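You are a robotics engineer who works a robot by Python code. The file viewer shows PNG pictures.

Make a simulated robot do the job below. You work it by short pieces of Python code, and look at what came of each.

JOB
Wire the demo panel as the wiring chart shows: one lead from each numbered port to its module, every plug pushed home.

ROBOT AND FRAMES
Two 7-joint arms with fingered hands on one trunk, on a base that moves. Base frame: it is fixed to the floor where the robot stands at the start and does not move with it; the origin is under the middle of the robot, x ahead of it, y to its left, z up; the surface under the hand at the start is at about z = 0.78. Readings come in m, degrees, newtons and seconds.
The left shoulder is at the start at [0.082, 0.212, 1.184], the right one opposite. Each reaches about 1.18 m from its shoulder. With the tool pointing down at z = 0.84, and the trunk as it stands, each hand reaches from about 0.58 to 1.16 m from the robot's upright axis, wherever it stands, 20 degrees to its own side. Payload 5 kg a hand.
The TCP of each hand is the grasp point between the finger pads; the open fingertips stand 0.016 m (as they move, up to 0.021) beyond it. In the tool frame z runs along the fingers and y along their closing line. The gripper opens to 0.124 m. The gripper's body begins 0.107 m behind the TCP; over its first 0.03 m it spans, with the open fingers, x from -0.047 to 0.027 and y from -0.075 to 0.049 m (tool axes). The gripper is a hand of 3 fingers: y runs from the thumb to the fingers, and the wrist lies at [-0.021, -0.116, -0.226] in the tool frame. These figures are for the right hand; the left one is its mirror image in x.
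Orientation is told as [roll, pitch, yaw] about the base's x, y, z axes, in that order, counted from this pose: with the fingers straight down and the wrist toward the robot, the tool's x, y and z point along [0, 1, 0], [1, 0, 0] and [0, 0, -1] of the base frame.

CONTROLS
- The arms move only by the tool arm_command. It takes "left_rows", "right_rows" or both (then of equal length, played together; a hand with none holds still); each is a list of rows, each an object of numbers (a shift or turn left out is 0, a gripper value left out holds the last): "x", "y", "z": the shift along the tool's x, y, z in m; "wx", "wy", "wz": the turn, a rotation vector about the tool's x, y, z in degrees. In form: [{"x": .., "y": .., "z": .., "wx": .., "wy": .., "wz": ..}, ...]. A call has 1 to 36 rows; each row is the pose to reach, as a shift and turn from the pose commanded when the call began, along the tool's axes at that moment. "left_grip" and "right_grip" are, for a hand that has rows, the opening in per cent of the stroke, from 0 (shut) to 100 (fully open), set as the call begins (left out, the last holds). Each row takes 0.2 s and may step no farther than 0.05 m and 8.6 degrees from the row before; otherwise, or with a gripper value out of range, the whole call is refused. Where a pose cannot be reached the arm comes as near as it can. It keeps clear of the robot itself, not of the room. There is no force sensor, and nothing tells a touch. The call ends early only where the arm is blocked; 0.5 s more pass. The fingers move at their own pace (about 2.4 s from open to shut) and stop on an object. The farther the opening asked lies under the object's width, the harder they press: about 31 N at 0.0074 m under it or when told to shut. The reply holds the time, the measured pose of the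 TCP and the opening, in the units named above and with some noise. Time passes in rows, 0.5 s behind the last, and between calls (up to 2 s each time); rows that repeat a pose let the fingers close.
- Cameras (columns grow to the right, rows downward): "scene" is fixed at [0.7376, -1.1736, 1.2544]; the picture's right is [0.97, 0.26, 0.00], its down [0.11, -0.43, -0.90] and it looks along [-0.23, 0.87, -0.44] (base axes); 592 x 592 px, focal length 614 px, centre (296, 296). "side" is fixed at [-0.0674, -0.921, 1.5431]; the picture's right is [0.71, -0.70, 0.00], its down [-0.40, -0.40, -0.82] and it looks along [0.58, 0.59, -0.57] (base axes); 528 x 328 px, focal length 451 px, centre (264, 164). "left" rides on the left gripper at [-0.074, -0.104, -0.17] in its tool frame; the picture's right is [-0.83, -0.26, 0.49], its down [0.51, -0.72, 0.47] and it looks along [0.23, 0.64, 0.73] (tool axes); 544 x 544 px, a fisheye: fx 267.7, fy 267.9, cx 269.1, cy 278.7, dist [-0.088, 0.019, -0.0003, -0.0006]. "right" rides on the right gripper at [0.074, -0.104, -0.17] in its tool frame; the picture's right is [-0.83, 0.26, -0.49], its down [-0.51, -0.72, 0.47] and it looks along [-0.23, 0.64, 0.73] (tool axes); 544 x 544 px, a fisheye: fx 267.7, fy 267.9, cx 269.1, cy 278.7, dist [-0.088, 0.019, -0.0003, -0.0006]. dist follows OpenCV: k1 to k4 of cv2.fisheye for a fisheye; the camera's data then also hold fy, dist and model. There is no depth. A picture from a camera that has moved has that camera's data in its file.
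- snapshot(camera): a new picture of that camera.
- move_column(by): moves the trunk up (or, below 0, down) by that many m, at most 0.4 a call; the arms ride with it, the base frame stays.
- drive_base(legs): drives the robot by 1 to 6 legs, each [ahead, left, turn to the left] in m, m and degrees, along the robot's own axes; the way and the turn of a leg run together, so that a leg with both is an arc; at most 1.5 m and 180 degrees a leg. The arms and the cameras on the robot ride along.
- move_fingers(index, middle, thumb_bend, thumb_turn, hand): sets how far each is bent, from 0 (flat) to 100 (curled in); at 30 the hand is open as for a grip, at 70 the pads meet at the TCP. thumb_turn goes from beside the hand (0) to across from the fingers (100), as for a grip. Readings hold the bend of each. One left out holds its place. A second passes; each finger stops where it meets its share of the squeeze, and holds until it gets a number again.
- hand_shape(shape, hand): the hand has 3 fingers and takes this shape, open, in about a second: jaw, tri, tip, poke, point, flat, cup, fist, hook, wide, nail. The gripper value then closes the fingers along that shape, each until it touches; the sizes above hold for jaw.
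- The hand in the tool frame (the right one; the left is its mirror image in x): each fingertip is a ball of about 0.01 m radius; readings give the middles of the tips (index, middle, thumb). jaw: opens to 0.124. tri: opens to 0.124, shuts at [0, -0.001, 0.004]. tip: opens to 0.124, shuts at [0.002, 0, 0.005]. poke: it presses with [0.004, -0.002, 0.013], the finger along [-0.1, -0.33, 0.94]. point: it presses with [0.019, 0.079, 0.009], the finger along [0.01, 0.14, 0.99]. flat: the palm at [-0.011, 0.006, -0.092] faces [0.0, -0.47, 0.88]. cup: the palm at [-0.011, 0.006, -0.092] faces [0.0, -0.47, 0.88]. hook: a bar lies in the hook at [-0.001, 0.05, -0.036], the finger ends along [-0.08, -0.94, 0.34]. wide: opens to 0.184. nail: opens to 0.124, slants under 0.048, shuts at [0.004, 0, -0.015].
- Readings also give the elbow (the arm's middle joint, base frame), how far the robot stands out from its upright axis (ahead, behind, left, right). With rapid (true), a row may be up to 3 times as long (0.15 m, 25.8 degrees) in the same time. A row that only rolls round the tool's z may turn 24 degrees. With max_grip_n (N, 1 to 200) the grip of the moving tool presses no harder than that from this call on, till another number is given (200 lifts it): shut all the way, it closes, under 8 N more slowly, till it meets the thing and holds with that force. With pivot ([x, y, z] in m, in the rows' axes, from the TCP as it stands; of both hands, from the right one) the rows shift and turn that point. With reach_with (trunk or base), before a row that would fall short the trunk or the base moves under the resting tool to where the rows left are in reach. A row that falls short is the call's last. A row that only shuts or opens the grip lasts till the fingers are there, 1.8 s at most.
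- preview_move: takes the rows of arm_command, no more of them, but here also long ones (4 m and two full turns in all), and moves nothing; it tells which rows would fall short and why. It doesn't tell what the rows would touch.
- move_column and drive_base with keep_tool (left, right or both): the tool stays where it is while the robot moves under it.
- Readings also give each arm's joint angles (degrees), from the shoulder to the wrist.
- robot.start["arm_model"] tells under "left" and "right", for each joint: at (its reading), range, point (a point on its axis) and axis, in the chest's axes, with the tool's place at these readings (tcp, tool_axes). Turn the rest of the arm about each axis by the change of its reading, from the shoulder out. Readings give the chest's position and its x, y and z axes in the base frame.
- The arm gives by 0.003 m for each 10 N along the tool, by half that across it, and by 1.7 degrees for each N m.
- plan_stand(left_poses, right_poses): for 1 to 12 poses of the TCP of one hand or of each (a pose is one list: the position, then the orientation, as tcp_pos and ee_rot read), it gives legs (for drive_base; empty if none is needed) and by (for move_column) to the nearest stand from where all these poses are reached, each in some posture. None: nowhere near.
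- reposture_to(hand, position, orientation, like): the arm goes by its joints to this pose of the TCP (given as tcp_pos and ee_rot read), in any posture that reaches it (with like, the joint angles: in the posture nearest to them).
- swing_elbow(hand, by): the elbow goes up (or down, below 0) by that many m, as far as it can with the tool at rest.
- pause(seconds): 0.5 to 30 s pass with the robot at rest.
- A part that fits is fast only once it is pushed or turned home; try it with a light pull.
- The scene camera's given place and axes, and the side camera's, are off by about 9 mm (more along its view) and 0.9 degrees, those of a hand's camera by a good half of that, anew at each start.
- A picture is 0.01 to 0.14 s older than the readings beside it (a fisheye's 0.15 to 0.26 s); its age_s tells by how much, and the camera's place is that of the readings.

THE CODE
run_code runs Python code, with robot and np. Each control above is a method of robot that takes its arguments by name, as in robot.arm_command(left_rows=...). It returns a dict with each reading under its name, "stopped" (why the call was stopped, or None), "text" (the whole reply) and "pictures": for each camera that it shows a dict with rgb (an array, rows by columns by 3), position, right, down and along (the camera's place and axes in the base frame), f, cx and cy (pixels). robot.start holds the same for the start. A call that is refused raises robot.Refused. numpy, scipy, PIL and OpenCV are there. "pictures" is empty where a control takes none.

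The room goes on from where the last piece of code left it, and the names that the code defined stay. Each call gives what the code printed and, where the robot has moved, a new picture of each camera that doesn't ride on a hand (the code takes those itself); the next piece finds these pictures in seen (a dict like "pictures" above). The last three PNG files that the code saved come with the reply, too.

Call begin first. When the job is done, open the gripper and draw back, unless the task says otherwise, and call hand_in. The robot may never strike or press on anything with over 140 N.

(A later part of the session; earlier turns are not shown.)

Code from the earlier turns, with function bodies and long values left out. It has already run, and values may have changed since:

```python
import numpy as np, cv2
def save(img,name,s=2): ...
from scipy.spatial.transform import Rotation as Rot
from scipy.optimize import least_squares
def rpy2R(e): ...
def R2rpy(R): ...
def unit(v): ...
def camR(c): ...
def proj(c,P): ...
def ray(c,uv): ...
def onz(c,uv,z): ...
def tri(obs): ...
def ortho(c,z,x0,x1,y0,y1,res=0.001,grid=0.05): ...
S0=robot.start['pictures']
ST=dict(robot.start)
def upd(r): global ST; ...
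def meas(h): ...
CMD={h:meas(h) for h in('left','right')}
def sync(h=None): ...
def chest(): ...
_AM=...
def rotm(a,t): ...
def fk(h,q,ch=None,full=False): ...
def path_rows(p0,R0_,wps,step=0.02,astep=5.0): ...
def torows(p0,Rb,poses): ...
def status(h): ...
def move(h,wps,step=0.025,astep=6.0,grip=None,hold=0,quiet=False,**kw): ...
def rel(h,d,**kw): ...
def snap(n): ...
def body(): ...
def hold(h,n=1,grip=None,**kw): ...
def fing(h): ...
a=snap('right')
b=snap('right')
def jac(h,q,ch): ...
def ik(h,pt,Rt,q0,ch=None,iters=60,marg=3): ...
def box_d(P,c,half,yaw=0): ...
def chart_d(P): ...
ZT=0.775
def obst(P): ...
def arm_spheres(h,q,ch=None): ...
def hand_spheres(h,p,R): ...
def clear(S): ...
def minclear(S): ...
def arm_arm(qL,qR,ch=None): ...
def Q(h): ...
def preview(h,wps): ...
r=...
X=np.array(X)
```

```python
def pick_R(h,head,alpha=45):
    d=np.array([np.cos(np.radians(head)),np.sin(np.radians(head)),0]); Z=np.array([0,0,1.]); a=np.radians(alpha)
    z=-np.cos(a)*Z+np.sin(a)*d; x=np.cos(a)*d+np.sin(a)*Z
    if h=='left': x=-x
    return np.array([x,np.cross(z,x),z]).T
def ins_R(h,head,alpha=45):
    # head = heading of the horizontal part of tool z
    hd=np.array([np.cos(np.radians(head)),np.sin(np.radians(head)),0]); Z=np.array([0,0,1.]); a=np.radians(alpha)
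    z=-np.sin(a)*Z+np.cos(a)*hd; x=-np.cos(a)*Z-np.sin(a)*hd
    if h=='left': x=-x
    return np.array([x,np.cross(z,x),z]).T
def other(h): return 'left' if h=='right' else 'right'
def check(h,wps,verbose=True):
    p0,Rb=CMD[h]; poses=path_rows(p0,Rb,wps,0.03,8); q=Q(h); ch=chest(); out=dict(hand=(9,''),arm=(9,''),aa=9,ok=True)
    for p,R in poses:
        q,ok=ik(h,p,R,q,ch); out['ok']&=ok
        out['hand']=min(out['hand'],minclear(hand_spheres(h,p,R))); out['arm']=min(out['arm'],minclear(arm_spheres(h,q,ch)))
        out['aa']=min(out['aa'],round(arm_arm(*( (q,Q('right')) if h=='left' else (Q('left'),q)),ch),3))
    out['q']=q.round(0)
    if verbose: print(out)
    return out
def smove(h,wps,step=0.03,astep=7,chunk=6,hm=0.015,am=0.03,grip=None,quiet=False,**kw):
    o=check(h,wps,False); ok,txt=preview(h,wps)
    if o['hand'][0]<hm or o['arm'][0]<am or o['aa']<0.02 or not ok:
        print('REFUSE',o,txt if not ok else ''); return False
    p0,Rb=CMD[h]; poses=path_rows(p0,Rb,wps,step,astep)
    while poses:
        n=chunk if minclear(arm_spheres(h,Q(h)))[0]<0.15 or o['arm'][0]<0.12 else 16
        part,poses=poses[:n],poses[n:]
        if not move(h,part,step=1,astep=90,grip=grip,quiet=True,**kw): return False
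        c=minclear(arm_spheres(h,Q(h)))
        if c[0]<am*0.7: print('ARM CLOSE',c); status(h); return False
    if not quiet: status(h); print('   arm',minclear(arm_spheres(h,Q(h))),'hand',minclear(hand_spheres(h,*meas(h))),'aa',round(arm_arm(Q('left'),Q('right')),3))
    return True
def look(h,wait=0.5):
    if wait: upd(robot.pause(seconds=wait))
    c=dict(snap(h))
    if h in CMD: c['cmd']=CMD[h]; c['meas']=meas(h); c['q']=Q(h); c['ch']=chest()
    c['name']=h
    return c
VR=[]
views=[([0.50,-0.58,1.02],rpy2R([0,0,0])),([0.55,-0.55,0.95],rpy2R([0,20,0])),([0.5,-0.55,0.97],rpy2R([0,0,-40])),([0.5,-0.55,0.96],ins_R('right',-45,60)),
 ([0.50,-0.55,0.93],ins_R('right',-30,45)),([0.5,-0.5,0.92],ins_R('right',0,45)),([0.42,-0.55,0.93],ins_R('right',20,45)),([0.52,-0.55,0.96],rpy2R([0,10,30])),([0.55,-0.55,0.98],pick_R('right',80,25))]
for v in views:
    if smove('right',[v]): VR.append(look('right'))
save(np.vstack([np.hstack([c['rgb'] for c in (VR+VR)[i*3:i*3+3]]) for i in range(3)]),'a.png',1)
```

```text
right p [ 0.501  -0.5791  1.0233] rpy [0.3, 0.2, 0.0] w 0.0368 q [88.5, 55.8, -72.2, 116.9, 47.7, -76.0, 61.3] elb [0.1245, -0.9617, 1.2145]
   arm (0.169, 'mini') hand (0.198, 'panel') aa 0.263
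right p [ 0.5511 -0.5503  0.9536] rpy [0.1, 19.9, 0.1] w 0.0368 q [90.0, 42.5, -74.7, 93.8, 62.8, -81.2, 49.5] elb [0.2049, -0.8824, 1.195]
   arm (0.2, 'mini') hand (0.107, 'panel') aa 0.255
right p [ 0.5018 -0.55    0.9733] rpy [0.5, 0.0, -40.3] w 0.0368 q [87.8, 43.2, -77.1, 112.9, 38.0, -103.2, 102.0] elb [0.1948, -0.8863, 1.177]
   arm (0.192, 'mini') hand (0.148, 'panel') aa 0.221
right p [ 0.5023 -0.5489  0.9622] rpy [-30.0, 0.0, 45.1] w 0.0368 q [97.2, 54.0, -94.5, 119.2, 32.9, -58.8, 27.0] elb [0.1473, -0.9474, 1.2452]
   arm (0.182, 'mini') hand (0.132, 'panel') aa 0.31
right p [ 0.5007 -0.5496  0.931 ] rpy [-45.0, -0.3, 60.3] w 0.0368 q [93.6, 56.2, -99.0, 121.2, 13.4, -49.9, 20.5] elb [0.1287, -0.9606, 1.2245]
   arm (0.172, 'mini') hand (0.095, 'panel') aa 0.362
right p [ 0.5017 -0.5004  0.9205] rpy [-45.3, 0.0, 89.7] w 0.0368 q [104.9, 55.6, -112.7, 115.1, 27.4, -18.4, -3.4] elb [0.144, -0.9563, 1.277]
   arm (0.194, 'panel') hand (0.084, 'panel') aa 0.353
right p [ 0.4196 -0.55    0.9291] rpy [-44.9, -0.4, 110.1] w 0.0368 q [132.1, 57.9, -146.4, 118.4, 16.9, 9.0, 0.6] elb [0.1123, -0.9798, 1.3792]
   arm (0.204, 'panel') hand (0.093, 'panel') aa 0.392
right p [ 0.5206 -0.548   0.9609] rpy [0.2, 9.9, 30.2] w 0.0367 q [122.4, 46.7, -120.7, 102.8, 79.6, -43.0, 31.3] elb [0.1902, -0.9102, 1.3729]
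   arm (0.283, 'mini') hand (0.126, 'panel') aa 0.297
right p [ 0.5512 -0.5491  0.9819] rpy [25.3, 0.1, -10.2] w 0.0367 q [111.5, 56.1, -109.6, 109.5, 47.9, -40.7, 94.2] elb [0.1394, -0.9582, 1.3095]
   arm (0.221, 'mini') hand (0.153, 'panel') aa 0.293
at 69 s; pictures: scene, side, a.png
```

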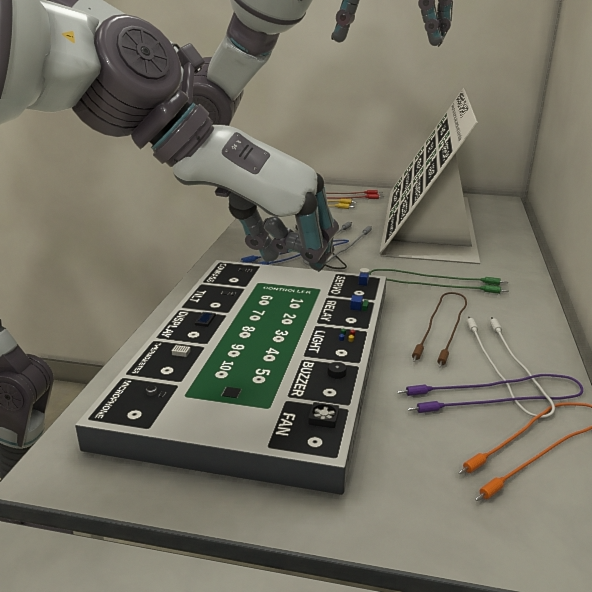

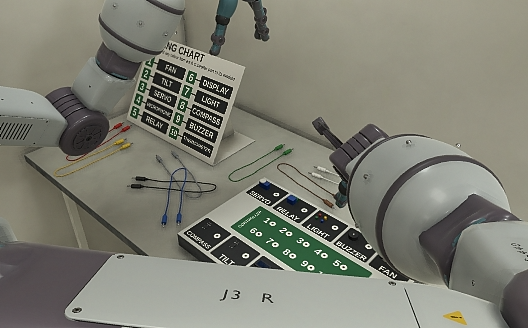

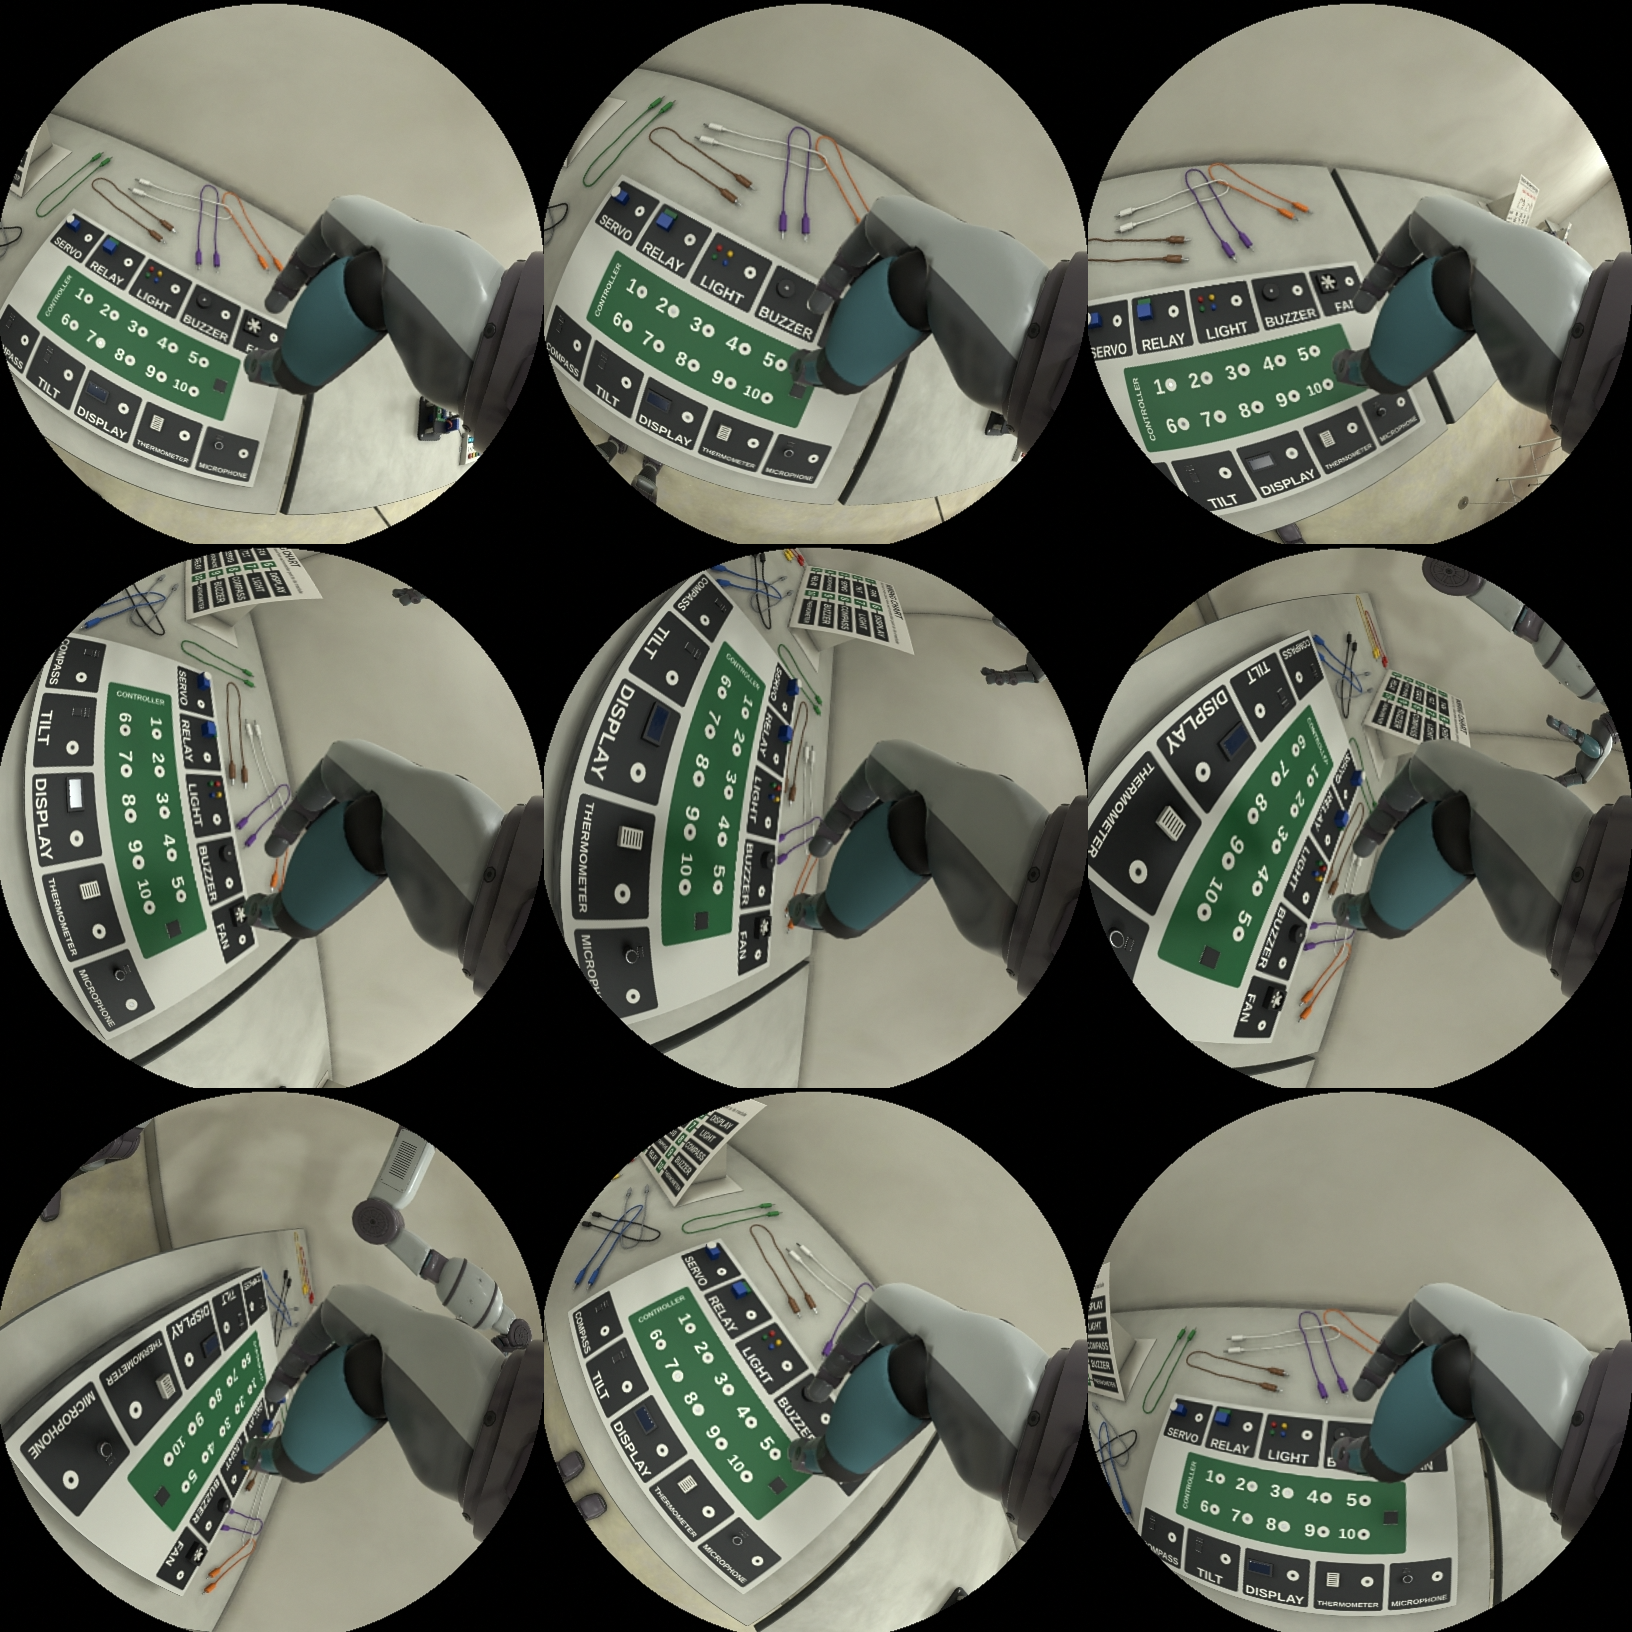

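```python
save(ortho(VR[1],0.822,0.3,0.68,-0.73,-0.18,res=0.0004),'a.png',1)
save(ortho(VR[3],0.822,0.3,0.68,-0.73,-0.18,res=0.0004),'b.png',1)
```

```text
at 69 s; pictures: a.png, b.png
```

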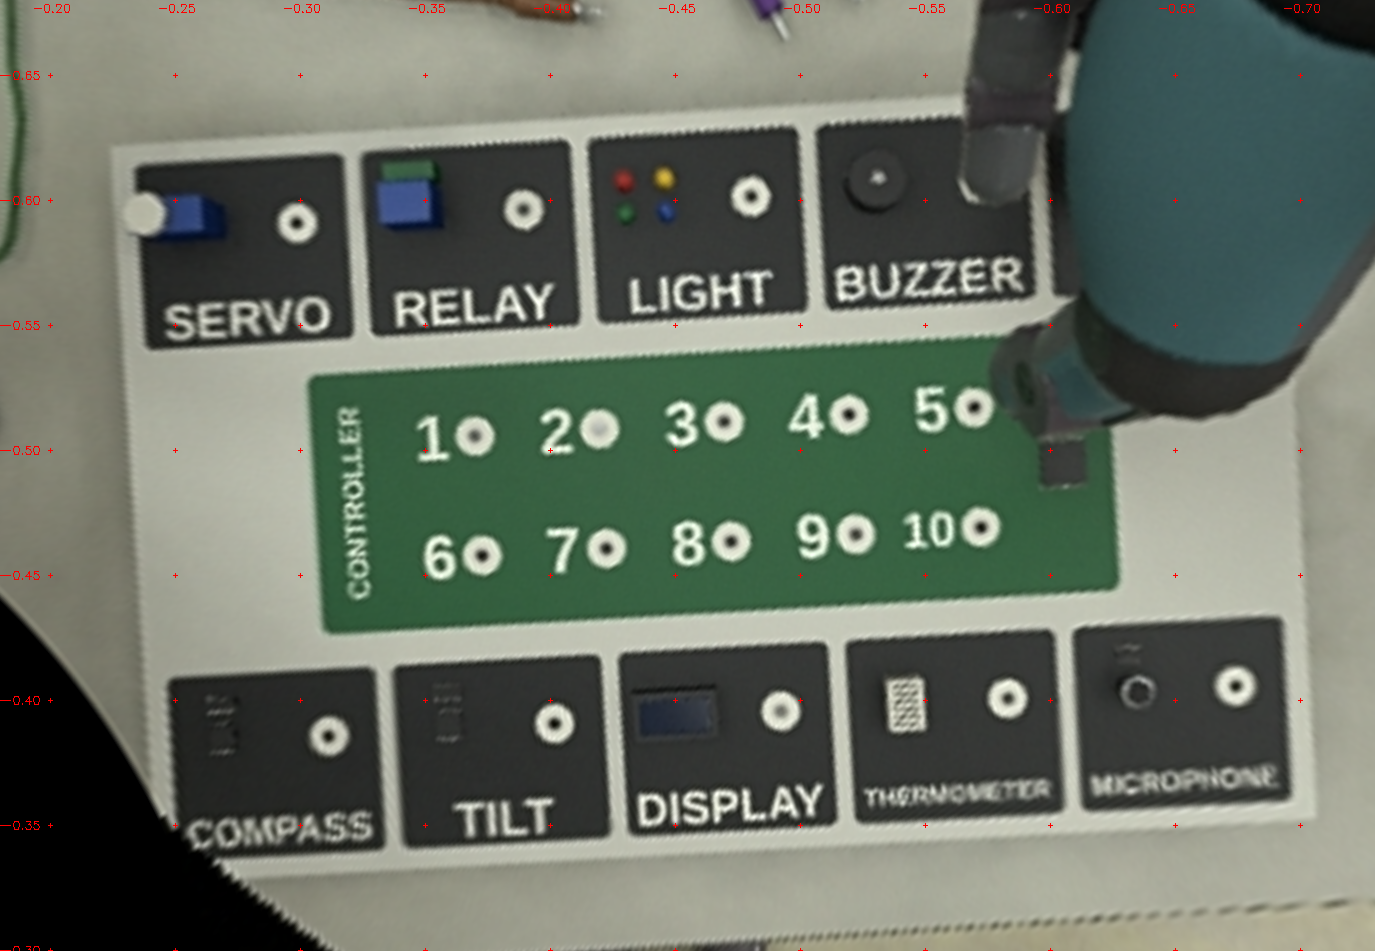

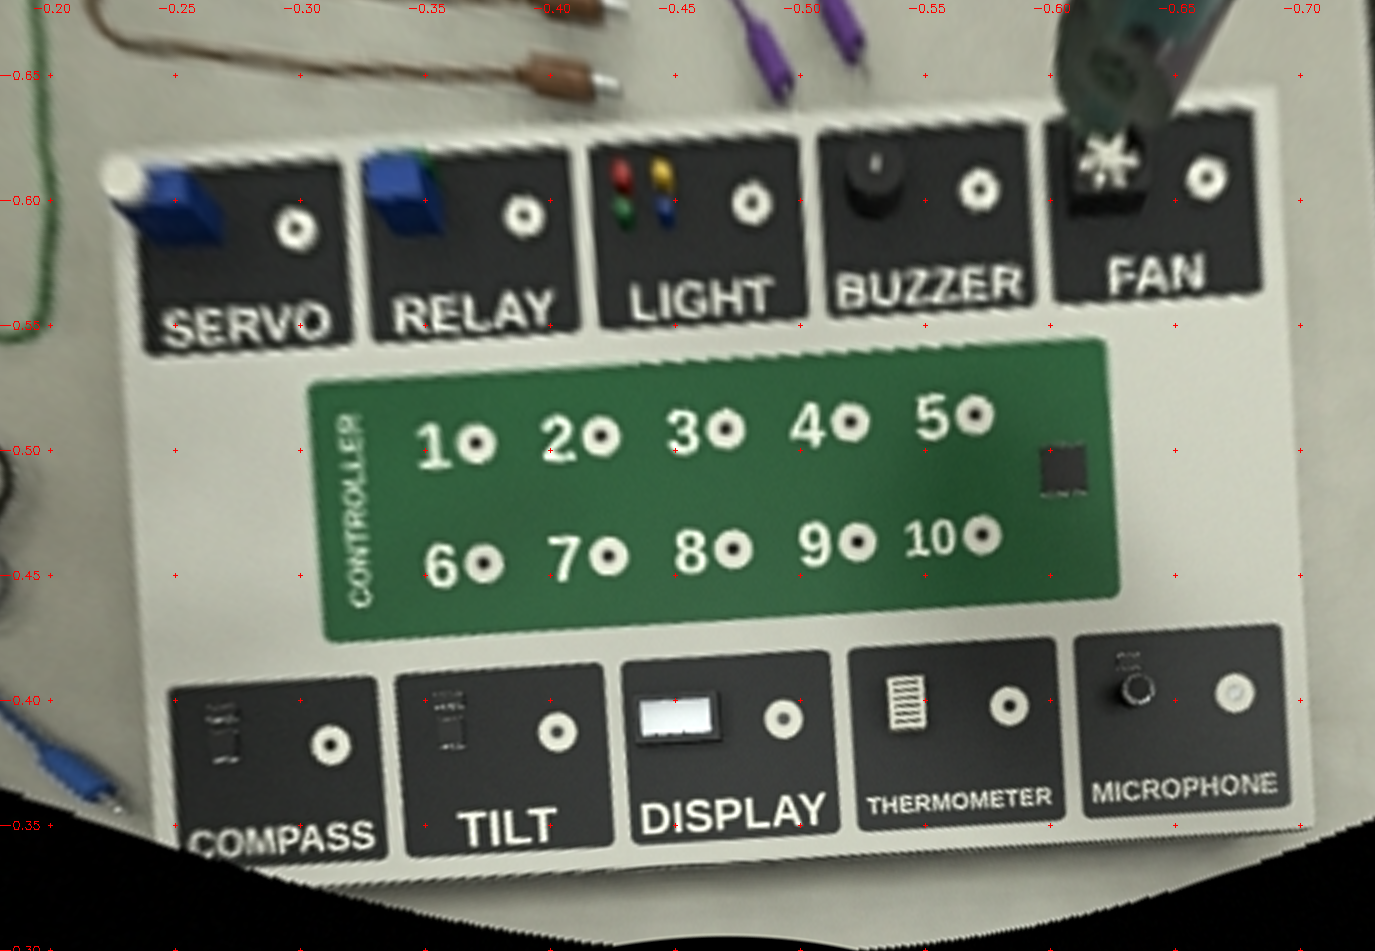

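```python
px={'SERVO':(296,226),'RELAY':(523,213),'LIGHT':(751,200),'BUZZER':(979,187),'FAN':(1206,174),'1':(475,440),'2':(600,433),'3':(725,425),'4':(850,418),'5':(974,411),'6':(483,559),'7':(607,552),'8':(732,545),'9':(857,538),'10':(982,531),'COMPASS':(330,740),'TILT':(556,728),'DISPLAY':(782,715),'THERMOMETER':(1008,702),'MICROPHONE':(1235,689)}
SK={k:np.array([0.68-v[1]*0.0004,-0.18-v[0]*0.0004,0.822]) for k,v in px.items()}
NAMES=list(SK)
_res=0.00025
_g=np.arange(-44,45)*_res; _r=np.hypot(*np.meshgrid(_g,_g))
_T=cv2.GaussianBlur(((_r<0.008)&(_r>0.003)).astype(np.float32),(0,0),2.5); _M=(_r<0.0105).astype(np.float32)
def ring(c,P,sr=0.007):
    n=44+int(sr/_res); g=np.arange(-n,n+1)*_res; X,Y=np.meshgrid(g,g,indexing='ij')
    uv=proj(c,np.c_[P[0]+X.ravel(),P[1]+Y.ravel(),np.full(X.size,P[2])]).reshape(X.shape+(2,)).astype(np.float32)
    H,W=c['rgb'].shape[:2]; u0=uv[n,n]
    if not(8<u0[0]<W-8 and 8<u0[1]<H-8): return None
    if c.get('model')=='fisheye' and np.hypot(u0[0]-c['cx'],u0[1]-c['cy'])>258: return None
    im=cv2.remap(c['rgb'].astype(np.float32).min(axis=2),uv[...,0],uv[...,1],cv2.INTER_CUBIC)
    m=cv2.matchTemplate(im,_T,cv2.TM_CCOEFF_NORMED,mask=_M); m=np.nan_to_num(m,nan=-1,posinf=-1,neginf=-1)
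    i,j=np.unravel_index(m.argmax(),m.shape)
    if i in(0,m.shape[0]-1) or j in(0,m.shape[1]-1): return None
    di=0.5*(m[i-1,j]-m[i+1,j])/(m[i-1,j]-2*m[i,j]+m[i+1,j]); dj=0.5*(m[i,j-1]-m[i,j+1])/(m[i,j-1]-2*m[i,j]+m[i,j+1])
    p=np.array([P[0]+(i+di+44-n)*_res,P[1]+(j+dj+44-n)*_res,P[2]])
    return proj(c,p)[0],float(m[i,j]),p
def adj(c,d):
    # d: shift (3, camera axes) and turn (3, camera axes)
    c=dict(c); R=camR(c); U,_,Vt=np.linalg.svd(R); R=U@Vt
    c['position']=c['position']+R@d[:3]; R=R@Rot.from_rotvec(d[3:]).as_matrix()
    c['right'],c['down'],c['along']=R.T; return c
def rings(c,sr=0.007,thr=0.7):
    o={}
    for k in NAMES:
        r=ring(c,SK[k],sr)
        if r and r[1]>thr: o[k]=r[0]
    return o
COR={k:np.zeros(6) for k in['left','right','scene','side']}
for n in ('scene','side'):
    c=S0[n]; 
    print(n,[(k,(lambda r:None if r is None else (round(r[1],2),((r[2]-SK[k])[:2]*1000).round(1)))(ring(c,SK[k],0.02))) for k in ['FAN','BUZZER','5','10','COMPASS']])
for c in VR: print(len(rings(c)))
```

```text
scene [('FAN', (0.97, array([11.1, -1.7]))), ('BUZZER', (0.98, array([12.2,  0.8]))), ('5', (0.97, array([10.6,  3. ]))), ('10', (0.97, array([9.5, 4.7]))), ('COMPASS', (0.91, array([ 9.4, 16.1])))]
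side [('FAN', (0.96, array([1.8, 2.9]))), ('BUZZER', (0.95, array([2.9, 3.6]))), ('5', (0.96, array([3.3, 3.6]))), ('10', (0.96, array([3.5, 4.3]))), ('COMPASS', (0.95, array([5.4, 8.6])))]
20
18
19
20
20
14
9
19
18
at 69 s; pictures: none, as the robot has not moved
```

```python
smove('right',[([0.5,-0.85,1.1],rpy2R([0,0,0]))])
upd(robot.hand_shape(shape='tip',hand='left')); hold('left',1,30)
VL=[]
views=[([0.55,-0.3,1.12],rpy2R([0,0,0])),([0.55,-0.35,1.02],rpy2R([0,0,0])),([0.55,-0.36,0.96],rpy2R([0,20,0])),([0.55,-0.36,0.97],rpy2R([0,0,30])),([0.52,-0.36,0.96],ins_R('left',45,60)),
 ([0.52,-0.36,0.93],ins_R('left',30,45)),([0.52,-0.4,0.93],ins_R('left',0,45)),([0.52,-0.36,0.97],rpy2R([0,10,-30])),([0.58,-0.36,0.99],pick_R('left',-80,25))]
for v in views:
    if smove('left',[v]): VL.append(look('left'))
save(np.vstack([np.hstack([c['rgb'] for c in (VL*9)[i*3:i*3+3]]) for i in range(3)]),'a.png',1)
```

```text
right p [ 0.5012 -0.8502  1.0991] rpy [0.5, 0.0, -0.1] w 0.0367 q [130.8, 77.5, -112.9, 105.8, 74.2, -54.2, 34.3] elb [-0.0233, -1.0421, 1.3471]
   arm (0.215, 'mini') hand (0.26, 'mini') aa 0.406
left p [ 0.5498 -0.2995  1.1185] rpy [0.2, 0.0, 0.2] w 0.0346 q [67.1, 12.3, -25.8, 107.9, 16.4, -111.5, 30.5] elb [0.2128, -0.0697, 1.0203]
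   arm (0.172, 'panel') hand (0.259, 'chart') aa 0.351
left p [ 0.551  -0.3504  1.0193] rpy [0.2, 0.1, 0.2] w 0.0346 q [61.8, 12.7, -33.8, 105.4, 13.5, -102.5, 36.7] elb [0.1852, -0.0729, 0.9818]
   arm (0.144, 'table') hand (0.194, 'panel') aa 0.31
left p [ 0.5507 -0.3593  0.9592] rpy [0.0, 20.1, -0.1] w 0.0346 q [67.3, 12.2, -37.8, 90.1, 28.5, -107.0, 38.9] elb [0.2172, -0.0796, 1.0157]
   arm (0.158, 'panel') hand (0.113, 'panel') aa 0.323
left p [ 0.5503 -0.3595  0.9687] rpy [-0.2, -0.2, 30.1] w 0.0346 q [65.6, 13.1, -46.6, 99.7, 5.7, -111.4, 69.8] elb [0.2027, -0.0774, 1.0032]
   arm (0.144, 'panel') hand (0.144, 'panel') aa 0.288
left p [ 0.5193 -0.3606  0.9603] rpy [30.2, -0.1, -45.0] w 0.0346 q [73.3, 30.2, -65.2, 111.9, 22.7, -79.8, 14.3] elb [0.2033, 0.0575, 1.0695]
   arm (0.198, 'panel') hand (0.13, 'panel') aa 0.361
left p [ 0.5192 -0.3597  0.9293] rpy [45.2, 0.0, -60.2] w 0.0346 q [71.6, 34.3, -72.3, 114.5, 11.5, -67.7, 4.3] elb [0.1802, 0.0811, 1.0683]
   arm (0.164, 'panel') hand (0.092, 'panel') aa 0.397
left p [ 0.5216 -0.4013  0.9283] rpy [45.1, 0.2, -90.1] w 0.0346 q [81.0, 39.7, -80.9, 110.9, 35.5, -39.6, -21.1] elb [0.193, 0.1172, 1.127]
   arm (0.191, 'panel') hand (0.091, 'panel') aa 0.392
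left p [ 0.5197 -0.3604  0.9695] rpy [-0.2, 10.0, -30.1] w 0.0346 q [81.3, 31.2, -64.2, 100.7, 53.8, -80.2, 31.0] elb [0.2289, 0.0621, 1.1177]
   arm (0.252, 'panel') hand (0.134, 'panel') aa 0.35
left p [ 0.5808 -0.3611  0.9897] rpy [-25.1, -0.1, 9.8] w 0.0346 q [69.8, 31.8, -52.4, 104.5, 33.8, -73.5, 74.1] elb [0.1859, 0.0652, 1.0574]
   arm (0.215, 'table') hand (0.161, 'panel') aa 0.367
at 95 s; pictures: scene, side, a.png
```

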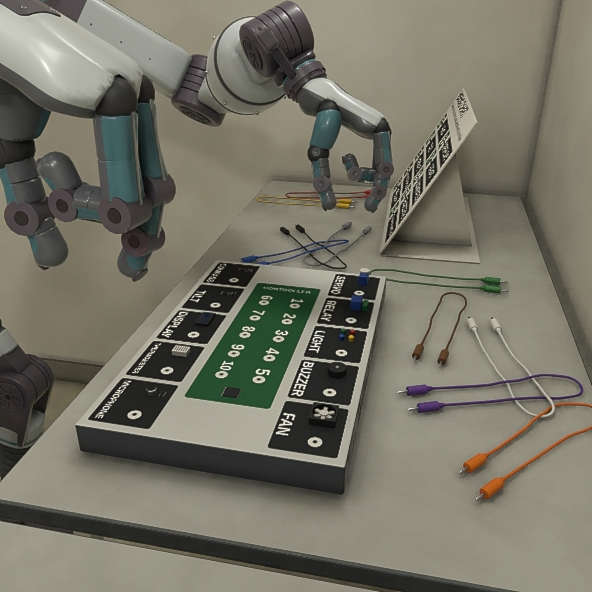

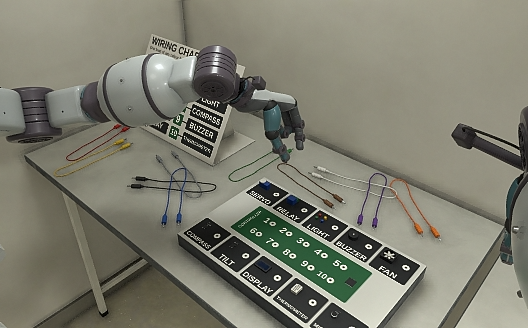

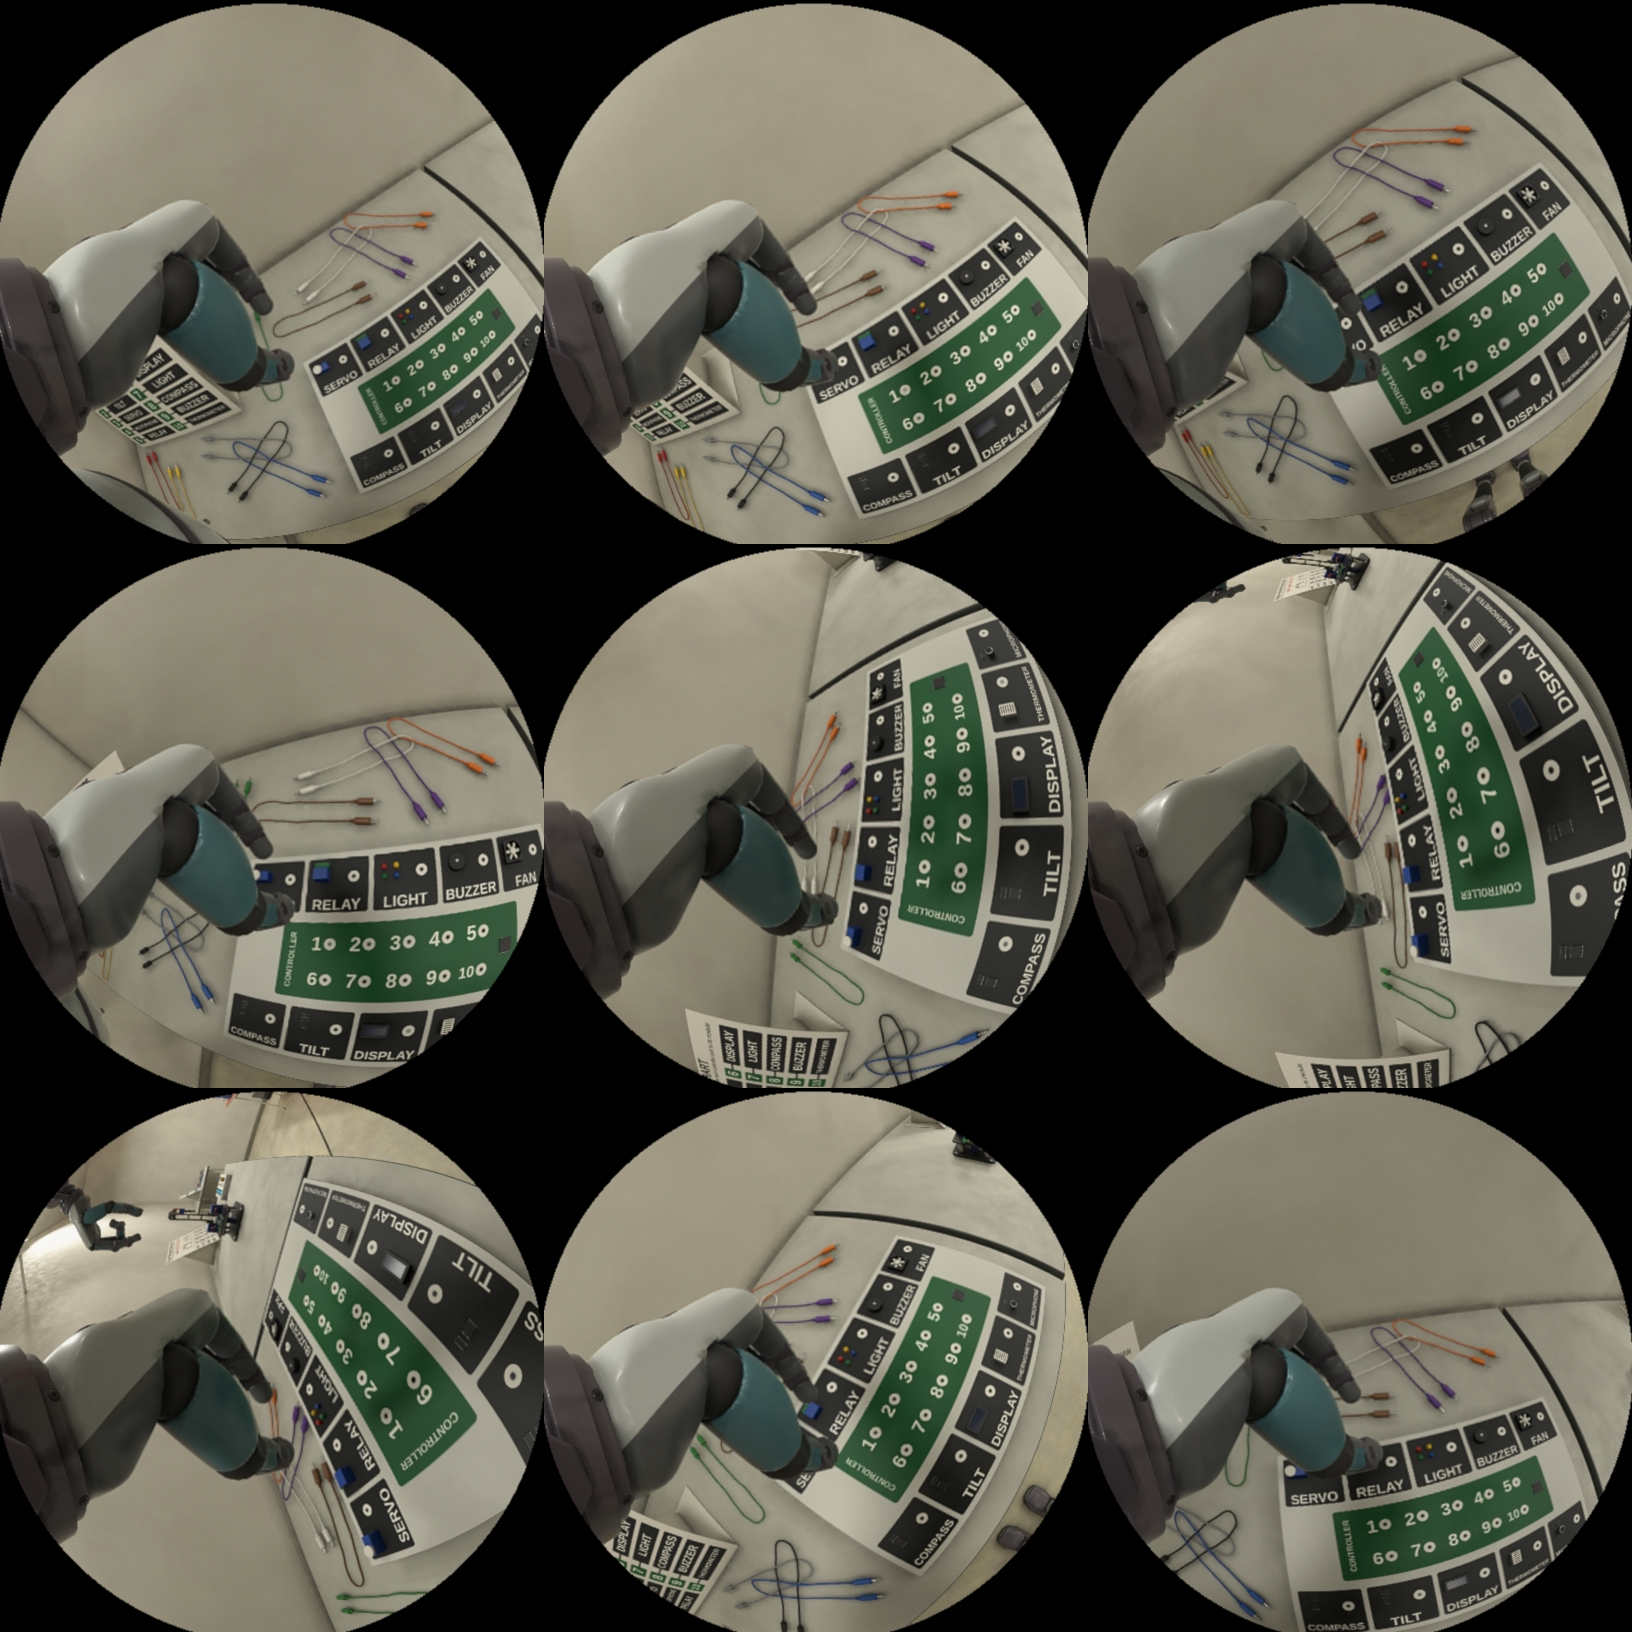

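```python
fx=[dict(seen['scene'],name='scene'),dict(seen['side'],name='side')]
for c,n in zip((a,b,S0['right']),['right']*3): c['name']='right'
ALLV=VR+VL+[a,b,S0['right']]+fx
CN=['left','right','scene','side']
def bundle(OBS):
    nv=len(ALLV)
    def unpack(x):
        cor={n:x[6*i:6*i+6] for i,n in enumerate(CN)}; sk={k:np.r_[x[25+2*i:27+2*i],x[24]] for i,k in enumerate(NAMES)}
        return cor,sk,x[65:].reshape(nv,6)
    def f(x):
        cor,sk,pv=unpack(x); out=[]
        for c,o,d in zip(ALLV,OBS,pv):
            if o:
                cc=adj(c,cor[c['name']]+(d if c['name'] in CMD else 0))
                out.append(((proj(cc,[sk[k] for k in o])-np.array(list(o.values())))/0.2).ravel())
            out.append(d/np.r_[[0.0006]*3,[0.001]*3])
        for n in CN: out.append(cor[n]/np.r_[[0.01]*3,[0.02]*3])
        return np.concatenate(out)
    x0=np.r_[np.concatenate([COR[n] for n in CN]),SK['1'][2],np.concatenate([SK[k][:2] for k in NAMES]),np.zeros(6*nv)]
    s=least_squares(f,x0,loss='soft_l1',f_scale=2,x_scale=0.001,max_nfev=30)
    return unpack(s.x)
OBS=[rings(c,0.009 if c['name'] in CMD else 0.02,0.8) for c in ALLV]
COR,SK,PV=bundle(OBS)
OBS=[rings(adj(c,COR[c['name']]),0.005,0.85) for c in ALLV]
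COR,SK,PV=bundle(OBS)
for n in CN: print(n,(COR[n][:3]*1000).round(1),np.degrees(COR[n][3:]).round(2))
for c,o,d in zip(ALLV,OBS,PV):
    cc=adj(c,COR[c['name']]+(d if c['name'] in CMD else 0)); e=proj(cc,[SK[k] for k in o])-np.array(list(o.values()))
    print(c['name'],len(o),np.sqrt((e**2).mean()).round(2),e.mean(0).round(2),(d[:3]*1000).round(1),np.degrees(d[3:]).round(2))
for k in NAMES: print(k,SK[k])
```

```text
left [-6.4  1.5 -3.9] [-0.26  0.77 -0.01]
right [5.5 1.5 2.1] [-0.52 -0.37  0.1 ]
scene [-10.7  -2.8  11.7] [-0.41 -0.28 -0.61]
side [-4.9  0.3 -1.7] [-0.32  0.45 -0.39]
right 19 0.06 [0. 0.] [ 0.8  0.1 -0.7] [-0.03  0.02  0.04]
right 18 0.05 [-0.   -0.01] [ 0.4 -0.3 -0.4] [0.01 0.   0.07]
right 18 0.08 [-0. -0.] [ 0.2 -0.1 -0. ] [-0.03  0.02  0.07]
right 19 0.06 [-0.01 -0.  ] [-0.9  0.1 -0.6] [-0.01 -0.03 -0.03]
right 20 0.07 [-0.  0.] [-0.6  0.3  0.5] [-0.02 -0.01 -0.06]
right 18 0.07 [ 0. -0.] [ 0.2 -0.  -0.7] [-0.    0.03 -0.06]
right 16 0.05 [0. 0.] [0.1 0.3 0.6] [-0.01  0.01 -0.02]
right 18 0.07 [-0.   -0.01] [ 0.7 -0.   0.3] [ 0.04  0.02 -0.02]
right 18 0.06 [-0.01 -0.01] [-0.7 -0.7  1. ] [ 0.05 -0.05  0.03]
left 19 0.04 [ 0. -0.] [ 0.5 -0.1  0.3] [ 0.01  0.02 -0.02]
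left 19 0.04 [-0. -0.] [-0.5  0.2  0. ] [-0.   -0.01  0.01]
left 19 0.05 [ 0.   -0.01] [ 0.4 -0.1  0.5] [0.05 0.02 0.01]
left 17 0.05 [-0.01 -0.  ] [ 0.1 -0.1  0.7] [-0.01 -0.02 -0.02]
left 20 0.07 [ 0.   -0.01] [0.3 0.4 0.1] [-0.    0.03  0.01]
left 18 0.09 [-0. -0.] [-0.4 -0.1  0.3] [-0.03 -0.03  0.03]
left 17 0.07 [-0.   -0.01] [-0.4 -0.8 -0.8] [ 0.01 -0.01 -0.  ]
left 19 0.03 [0.01 0.  ] [ 0.6  0.5 -0.7] [-0.01  0.07  0.04]
left 18 0.05 [-0.01 -0.  ] [-0.6 -0.1 -0.7] [-0.02 -0.06 -0.06]
right 19 0.06 [-0.01 -0.  ] [-1.2  0.2  0.8] [ 0.01 -0.04  0.04]
right 15 0.08 [-0.   -0.01] [ 0.5 -0.5 -0.6] [ 0.02  0.   -0.02]
right 18 0.05 [0. 0.] [0.2 0.4 0. ] [-0.01  0.01 -0.03]
scene 20 0.03 [0. 0.] [0. 0. 0.] [0. 0. 0.]
side 19 0.03 [0. 0.] [0. 0. 0.] [0. 0. 0.]
SERVO [ 0.5904 -0.3044  0.8231]
RELAY [ 0.5952 -0.3951  0.8231]
LIGHT [ 0.5999 -0.4858  0.8231]
BUZZER [ 0.6047 -0.5765  0.8231]
FAN [ 0.6094 -0.6674  0.8231]
1 [ 0.5051 -0.3748  0.8231]
2 [ 0.5077 -0.4247  0.8231]
3 [ 0.5103 -0.4746  0.8231]
4 [ 0.5129 -0.5244  0.8231]
5 [ 0.5155 -0.5743  0.8231]
6 [ 0.4572 -0.3774  0.8231]
7 [ 0.4598 -0.4272  0.8231]
8 [ 0.4625 -0.4771  0.8231]
9 [ 0.4651 -0.5269  0.8231]
10 [ 0.4677 -0.5768  0.8231]
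COMPASS [ 0.3849 -0.3152  0.8231]
TILT [ 0.3897 -0.4059  0.8231]
DISPLAY [ 0.3944 -0.4966  0.8231]
THERMOMETER [ 0.3992 -0.5874  0.8231]
MICROPHONE [ 0.4039 -0.6783  0.8231]
at 95 s; pictures: none, as the robot has not moved
```

```python
import pickle
pickle.dump(dict(COR=COR,SK=SK),open('cal.pkl','wb'))
ZP=SK['1'][2]
def cal(c,pnp=True,verbose=False):
    n=c['name']; c1=adj(c,COR[n])
    if pnp and n in CMD:
        o=rings(c1,0.004,0.88)
        if len(o)>=2:
            P=np.array([SK[k] for k in o]); U=np.array(list(o.values()))
            s=least_squares(lambda d:np.r_[((proj(adj(c1,d),P)-U)/0.15).ravel(),d/np.r_[[0.0006]*3,[0.0008]*3]],np.zeros(6),loss='soft_l1',x_scale=0.001)
            c1=adj(c1,s.x); c1['nr']=len(o)
            if verbose: print(n,'pnp',len(o),(s.x[:3]*1000).round(1),np.degrees(s.x[3:]).round(2),np.abs(proj(c1,P)-U).max().round(2))
    return c1
def see(n,wait=0.5,verbose=False): return cal(look(n,wait),verbose=verbose)
CV=[cal(c) for c in ALLV]
ims=[ortho(CV[i],0.785,0.66,0.86,-0.68,-0.24,res=0.0004) for i in (1,12)]
save(np.vstack(ims),'a.png',1)
ims=[ortho(CV[i],0.785,0.66,0.86,-0.68,-0.24,res=0.0004) for i in (-2,3)]
save(np.vstack(ims),'b.png',1)
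```

```text
at 95 s; pictures: a.png, b.png
```

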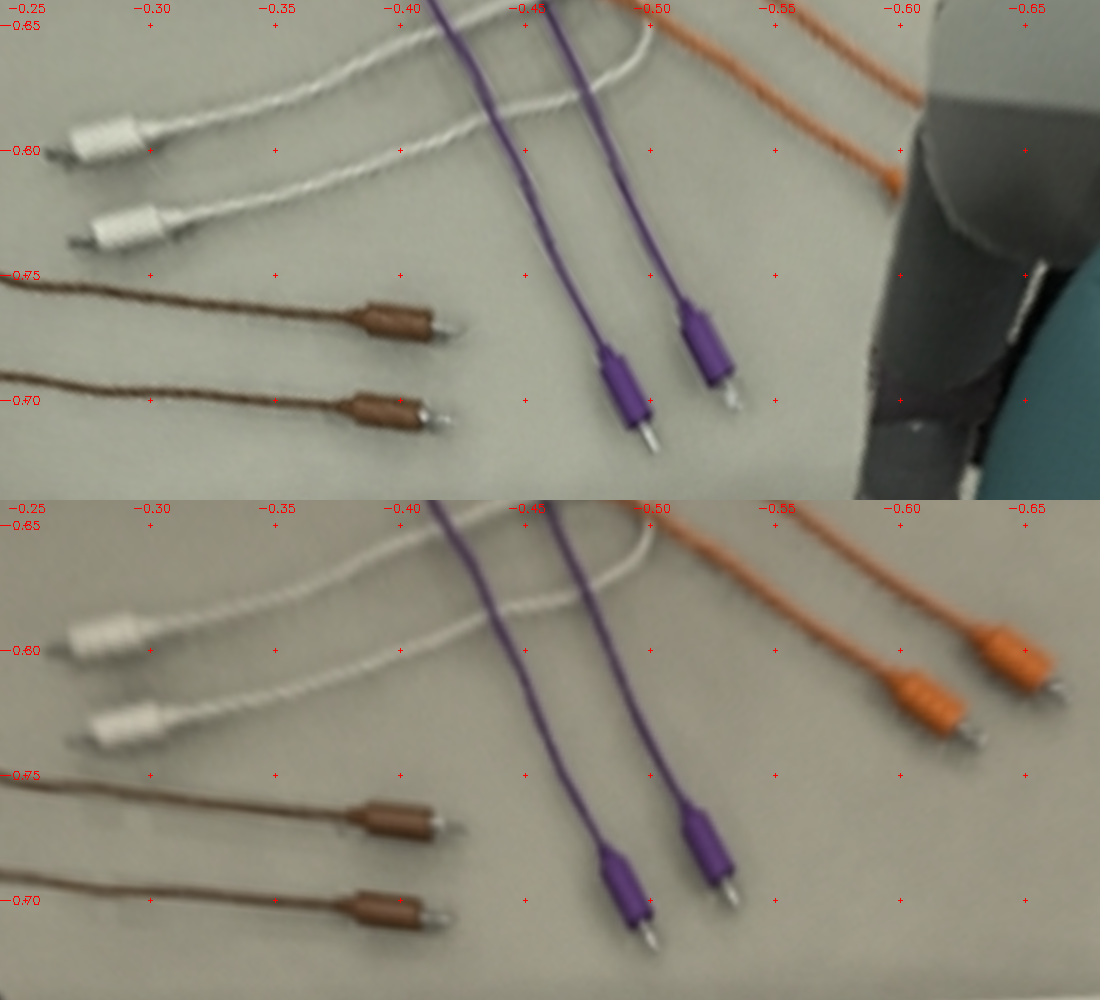

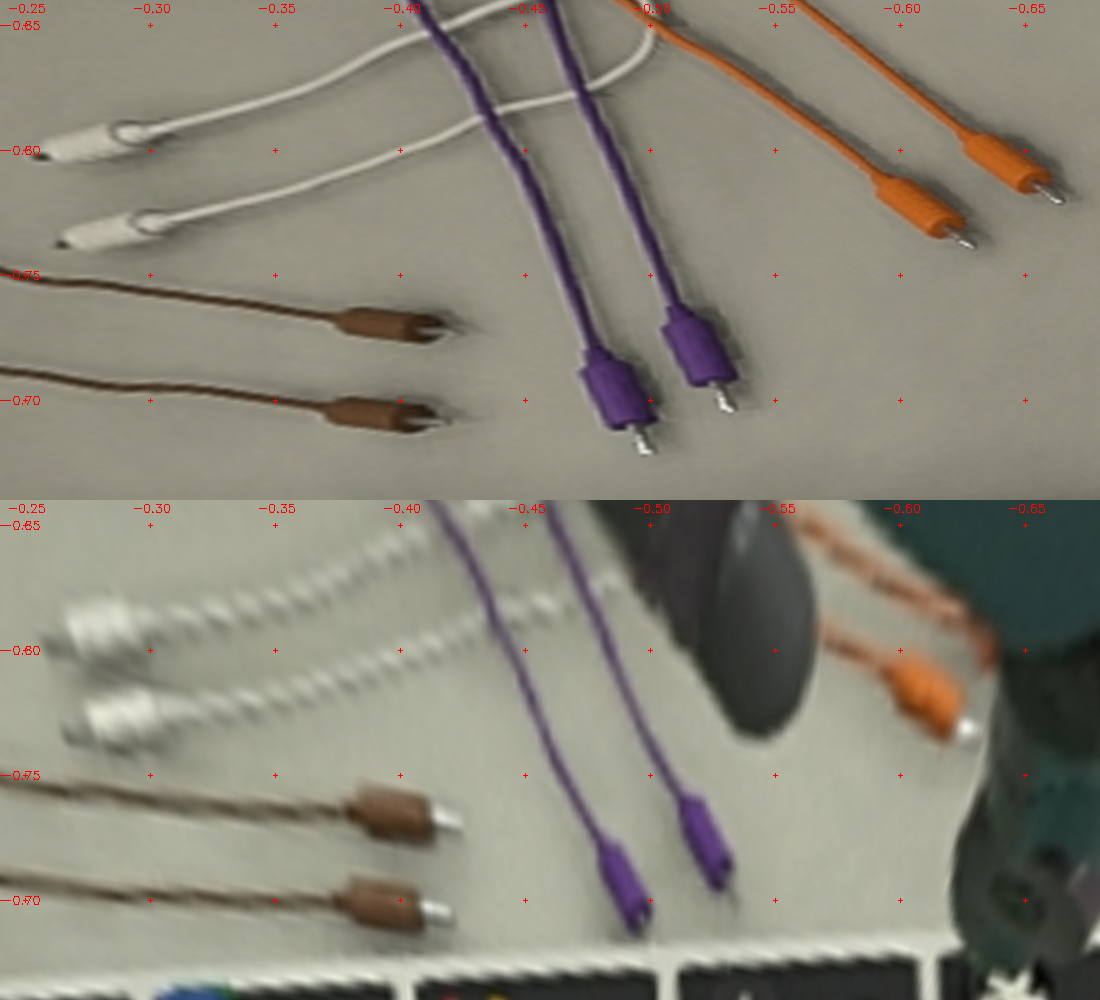

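```python
def crop(c,P,half=30,s=8):
    u=proj(c,P)[0]; x0=int(round(u[0]))-half; y0=int(round(u[1]))-half
    im=cv2.copyMakeBorder(c['rgb'],200,200,200,200,cv2.BORDER_CONSTANT)[max(0,y0+200):y0+200+2*half,max(0,x0+200):x0+200+2*half]
    if im.shape[:2]!=(2*half,2*half): im=np.zeros((2*half,2*half,3),np.uint8)
    im=cv2.resize(im,None,fx=s,fy=s,interpolation=cv2.INTER_CUBIC).copy()
    return im,(lambda uv:(np.array(uv)-[x0,y0]+0.5)*s-0.5),(lambda xy:(np.array(xy,float)+0.5)/s-0.5+[x0,y0])
DIM=dict(r=0.006,hl=0.013,pin=0.013,rr=0.0037,rl=0.008)
def basis(d):
    d=unit(d); e1=unit(np.cross(d,[0.3,0.2,1] if abs(d[2])<0.9 else [1,0,0])); return d,e1,np.cross(d,e1)
_ang=np.linspace(0,2*np.pi,24,endpoint=False)
def parts(C,d,D=None):
    D=D or DIM; d,e1,e2=basis(d); cir=np.outer(np.cos(_ang),e1)+np.outer(np.sin(_ang),e2)
    cyl=lambda s0,s1,r0,r1:np.vstack([C+d*s0+cir*r0,C+d*s1+cir*r1])
    return [cyl(-D['hl'],D['hl'],D['r'],D['r']),cyl(-D['hl']-D['rl'],-D['hl'],D['rr']*0.85,D['rr']),np.vstack([cyl(D['hl'],D['hl']+D['pin']-0.001,0.002,0.002),C+d*(D['hl']+D['pin'])])]
def draw_plug(im,f,c,C,d,col=(255,0,255)):
    for P in parts(C,d):
        h=cv2.convexHull((f(proj(c,P))*16).astype(np.int32)); cv2.polylines(im,[h],True,col,1,cv2.LINE_AA,4)
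def sdf_poly(poly,pts):
    a=poly; b=np.roll(poly,-1,0); e=b-a; n=np.c_[e[:,1],-e[:,0]]; n/=np.maximum(np.linalg.norm(n,axis=1,keepdims=True),1e-9)
    n*=np.sign(((a-poly.mean(0))*n).sum(1))[:,None]
    return (pts@n.T-(a*n).sum(1)).max(1)
def hull(c,P):
    uv=proj(c,P); return uv[cv2.convexHull(uv.astype(np.float32),returnPoints=False).ravel()]
def cover(c,C,d,pts,D=None,w=0.45):
    P=parts(C,d,D); S=[sdf_poly(hull(c,p),pts) for p in P]
    return [1/(1+np.exp(np.clip(s/w,-30,30))) for s in S]
def feat_purple(rgb):
    x=rgb.astype(float)+10; return (x[...,2]-x[...,1])/(x.sum(-1)/3)
vs=[CV[i] for i in (1,2,3,4,7,11,12,16,17,-2,-1)]
C0=np.array([0.705,-0.492,0.787]); hd=-155
dat=[]
for c in vs:
    u=proj(c,C0)[0]; g=np.mgrid[-18:19,-18:19].reshape(2,-1).T+np.round(u).astype(int)
    rgb=c['rgb'][g[:,1],g[:,0]].astype(float); dat.append((c,g.astype(float),rgb))
def f(x):
    D=dict(r=x[4],hl=x[5],pin=0.013,rr=x[6],rl=x[7]); d=[np.cos(x[3]*30),np.sin(x[3]*30),0]; out=[]
    for (c,g,rgb),m in zip(dat,msk):
        cv=cover(c,x[:3],d,g[m],D); al=np.maximum(cv[0],cv[1]); y=(rgb[m,2]-rgb[m,1])
        A=np.c_[al,1-al]; k=np.linalg.lstsq(A,y,rcond=None)[0]; out.append((A@k-y))
    return np.concatenate(out)
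d0=[np.cos(np.radians(hd)),np.sin(np.radians(hd)),0]
msk=[np.minimum(*[sdf_poly(hull(c,p),g) for p in parts(C0,d0)[:2]])<3.5 for c,g,rgb in dat]
s=least_squares(f,np.r_[C0,np.radians(hd)/30,0.006,0.013,0.0037,0.008],x_scale=0.001,diff_step=None,loss='soft_l1',f_scale=5)
print(s.x,np.degrees(s.x[3]*30))
x=s.x; DIM.update(r=x[4],hl=x[5],rr=x[6],rl=x[7])
ims=[]
for c in [vs[i] for i in (0,1,2,3,5,6,9,10)]:
    im,ff,_=crop(c,x[:3],24,8); draw_plug(im,ff,c,x[:3],[np.cos(x[3]*30),np.sin(x[3]*30),0],(255,255,0)); ims.append(im)
save(np.vstack([np.hstack(ims[:4]),np.hstack(ims[4:])]),'a.png',1)
save(np.hstack([crop(CV[-2],[0.775,-0.615,0.787],35,10)[0],crop(CV[-2],[0.71,-0.51,0.787],35,10)[0]]),'b.png',1)
```

```text
[ 0.703  -0.4901  0.7876 -0.0884  0.0056  0.0121 -0.002   0.0136] -151.9947113245433
at 95 s; pictures: a.png, b.png
```

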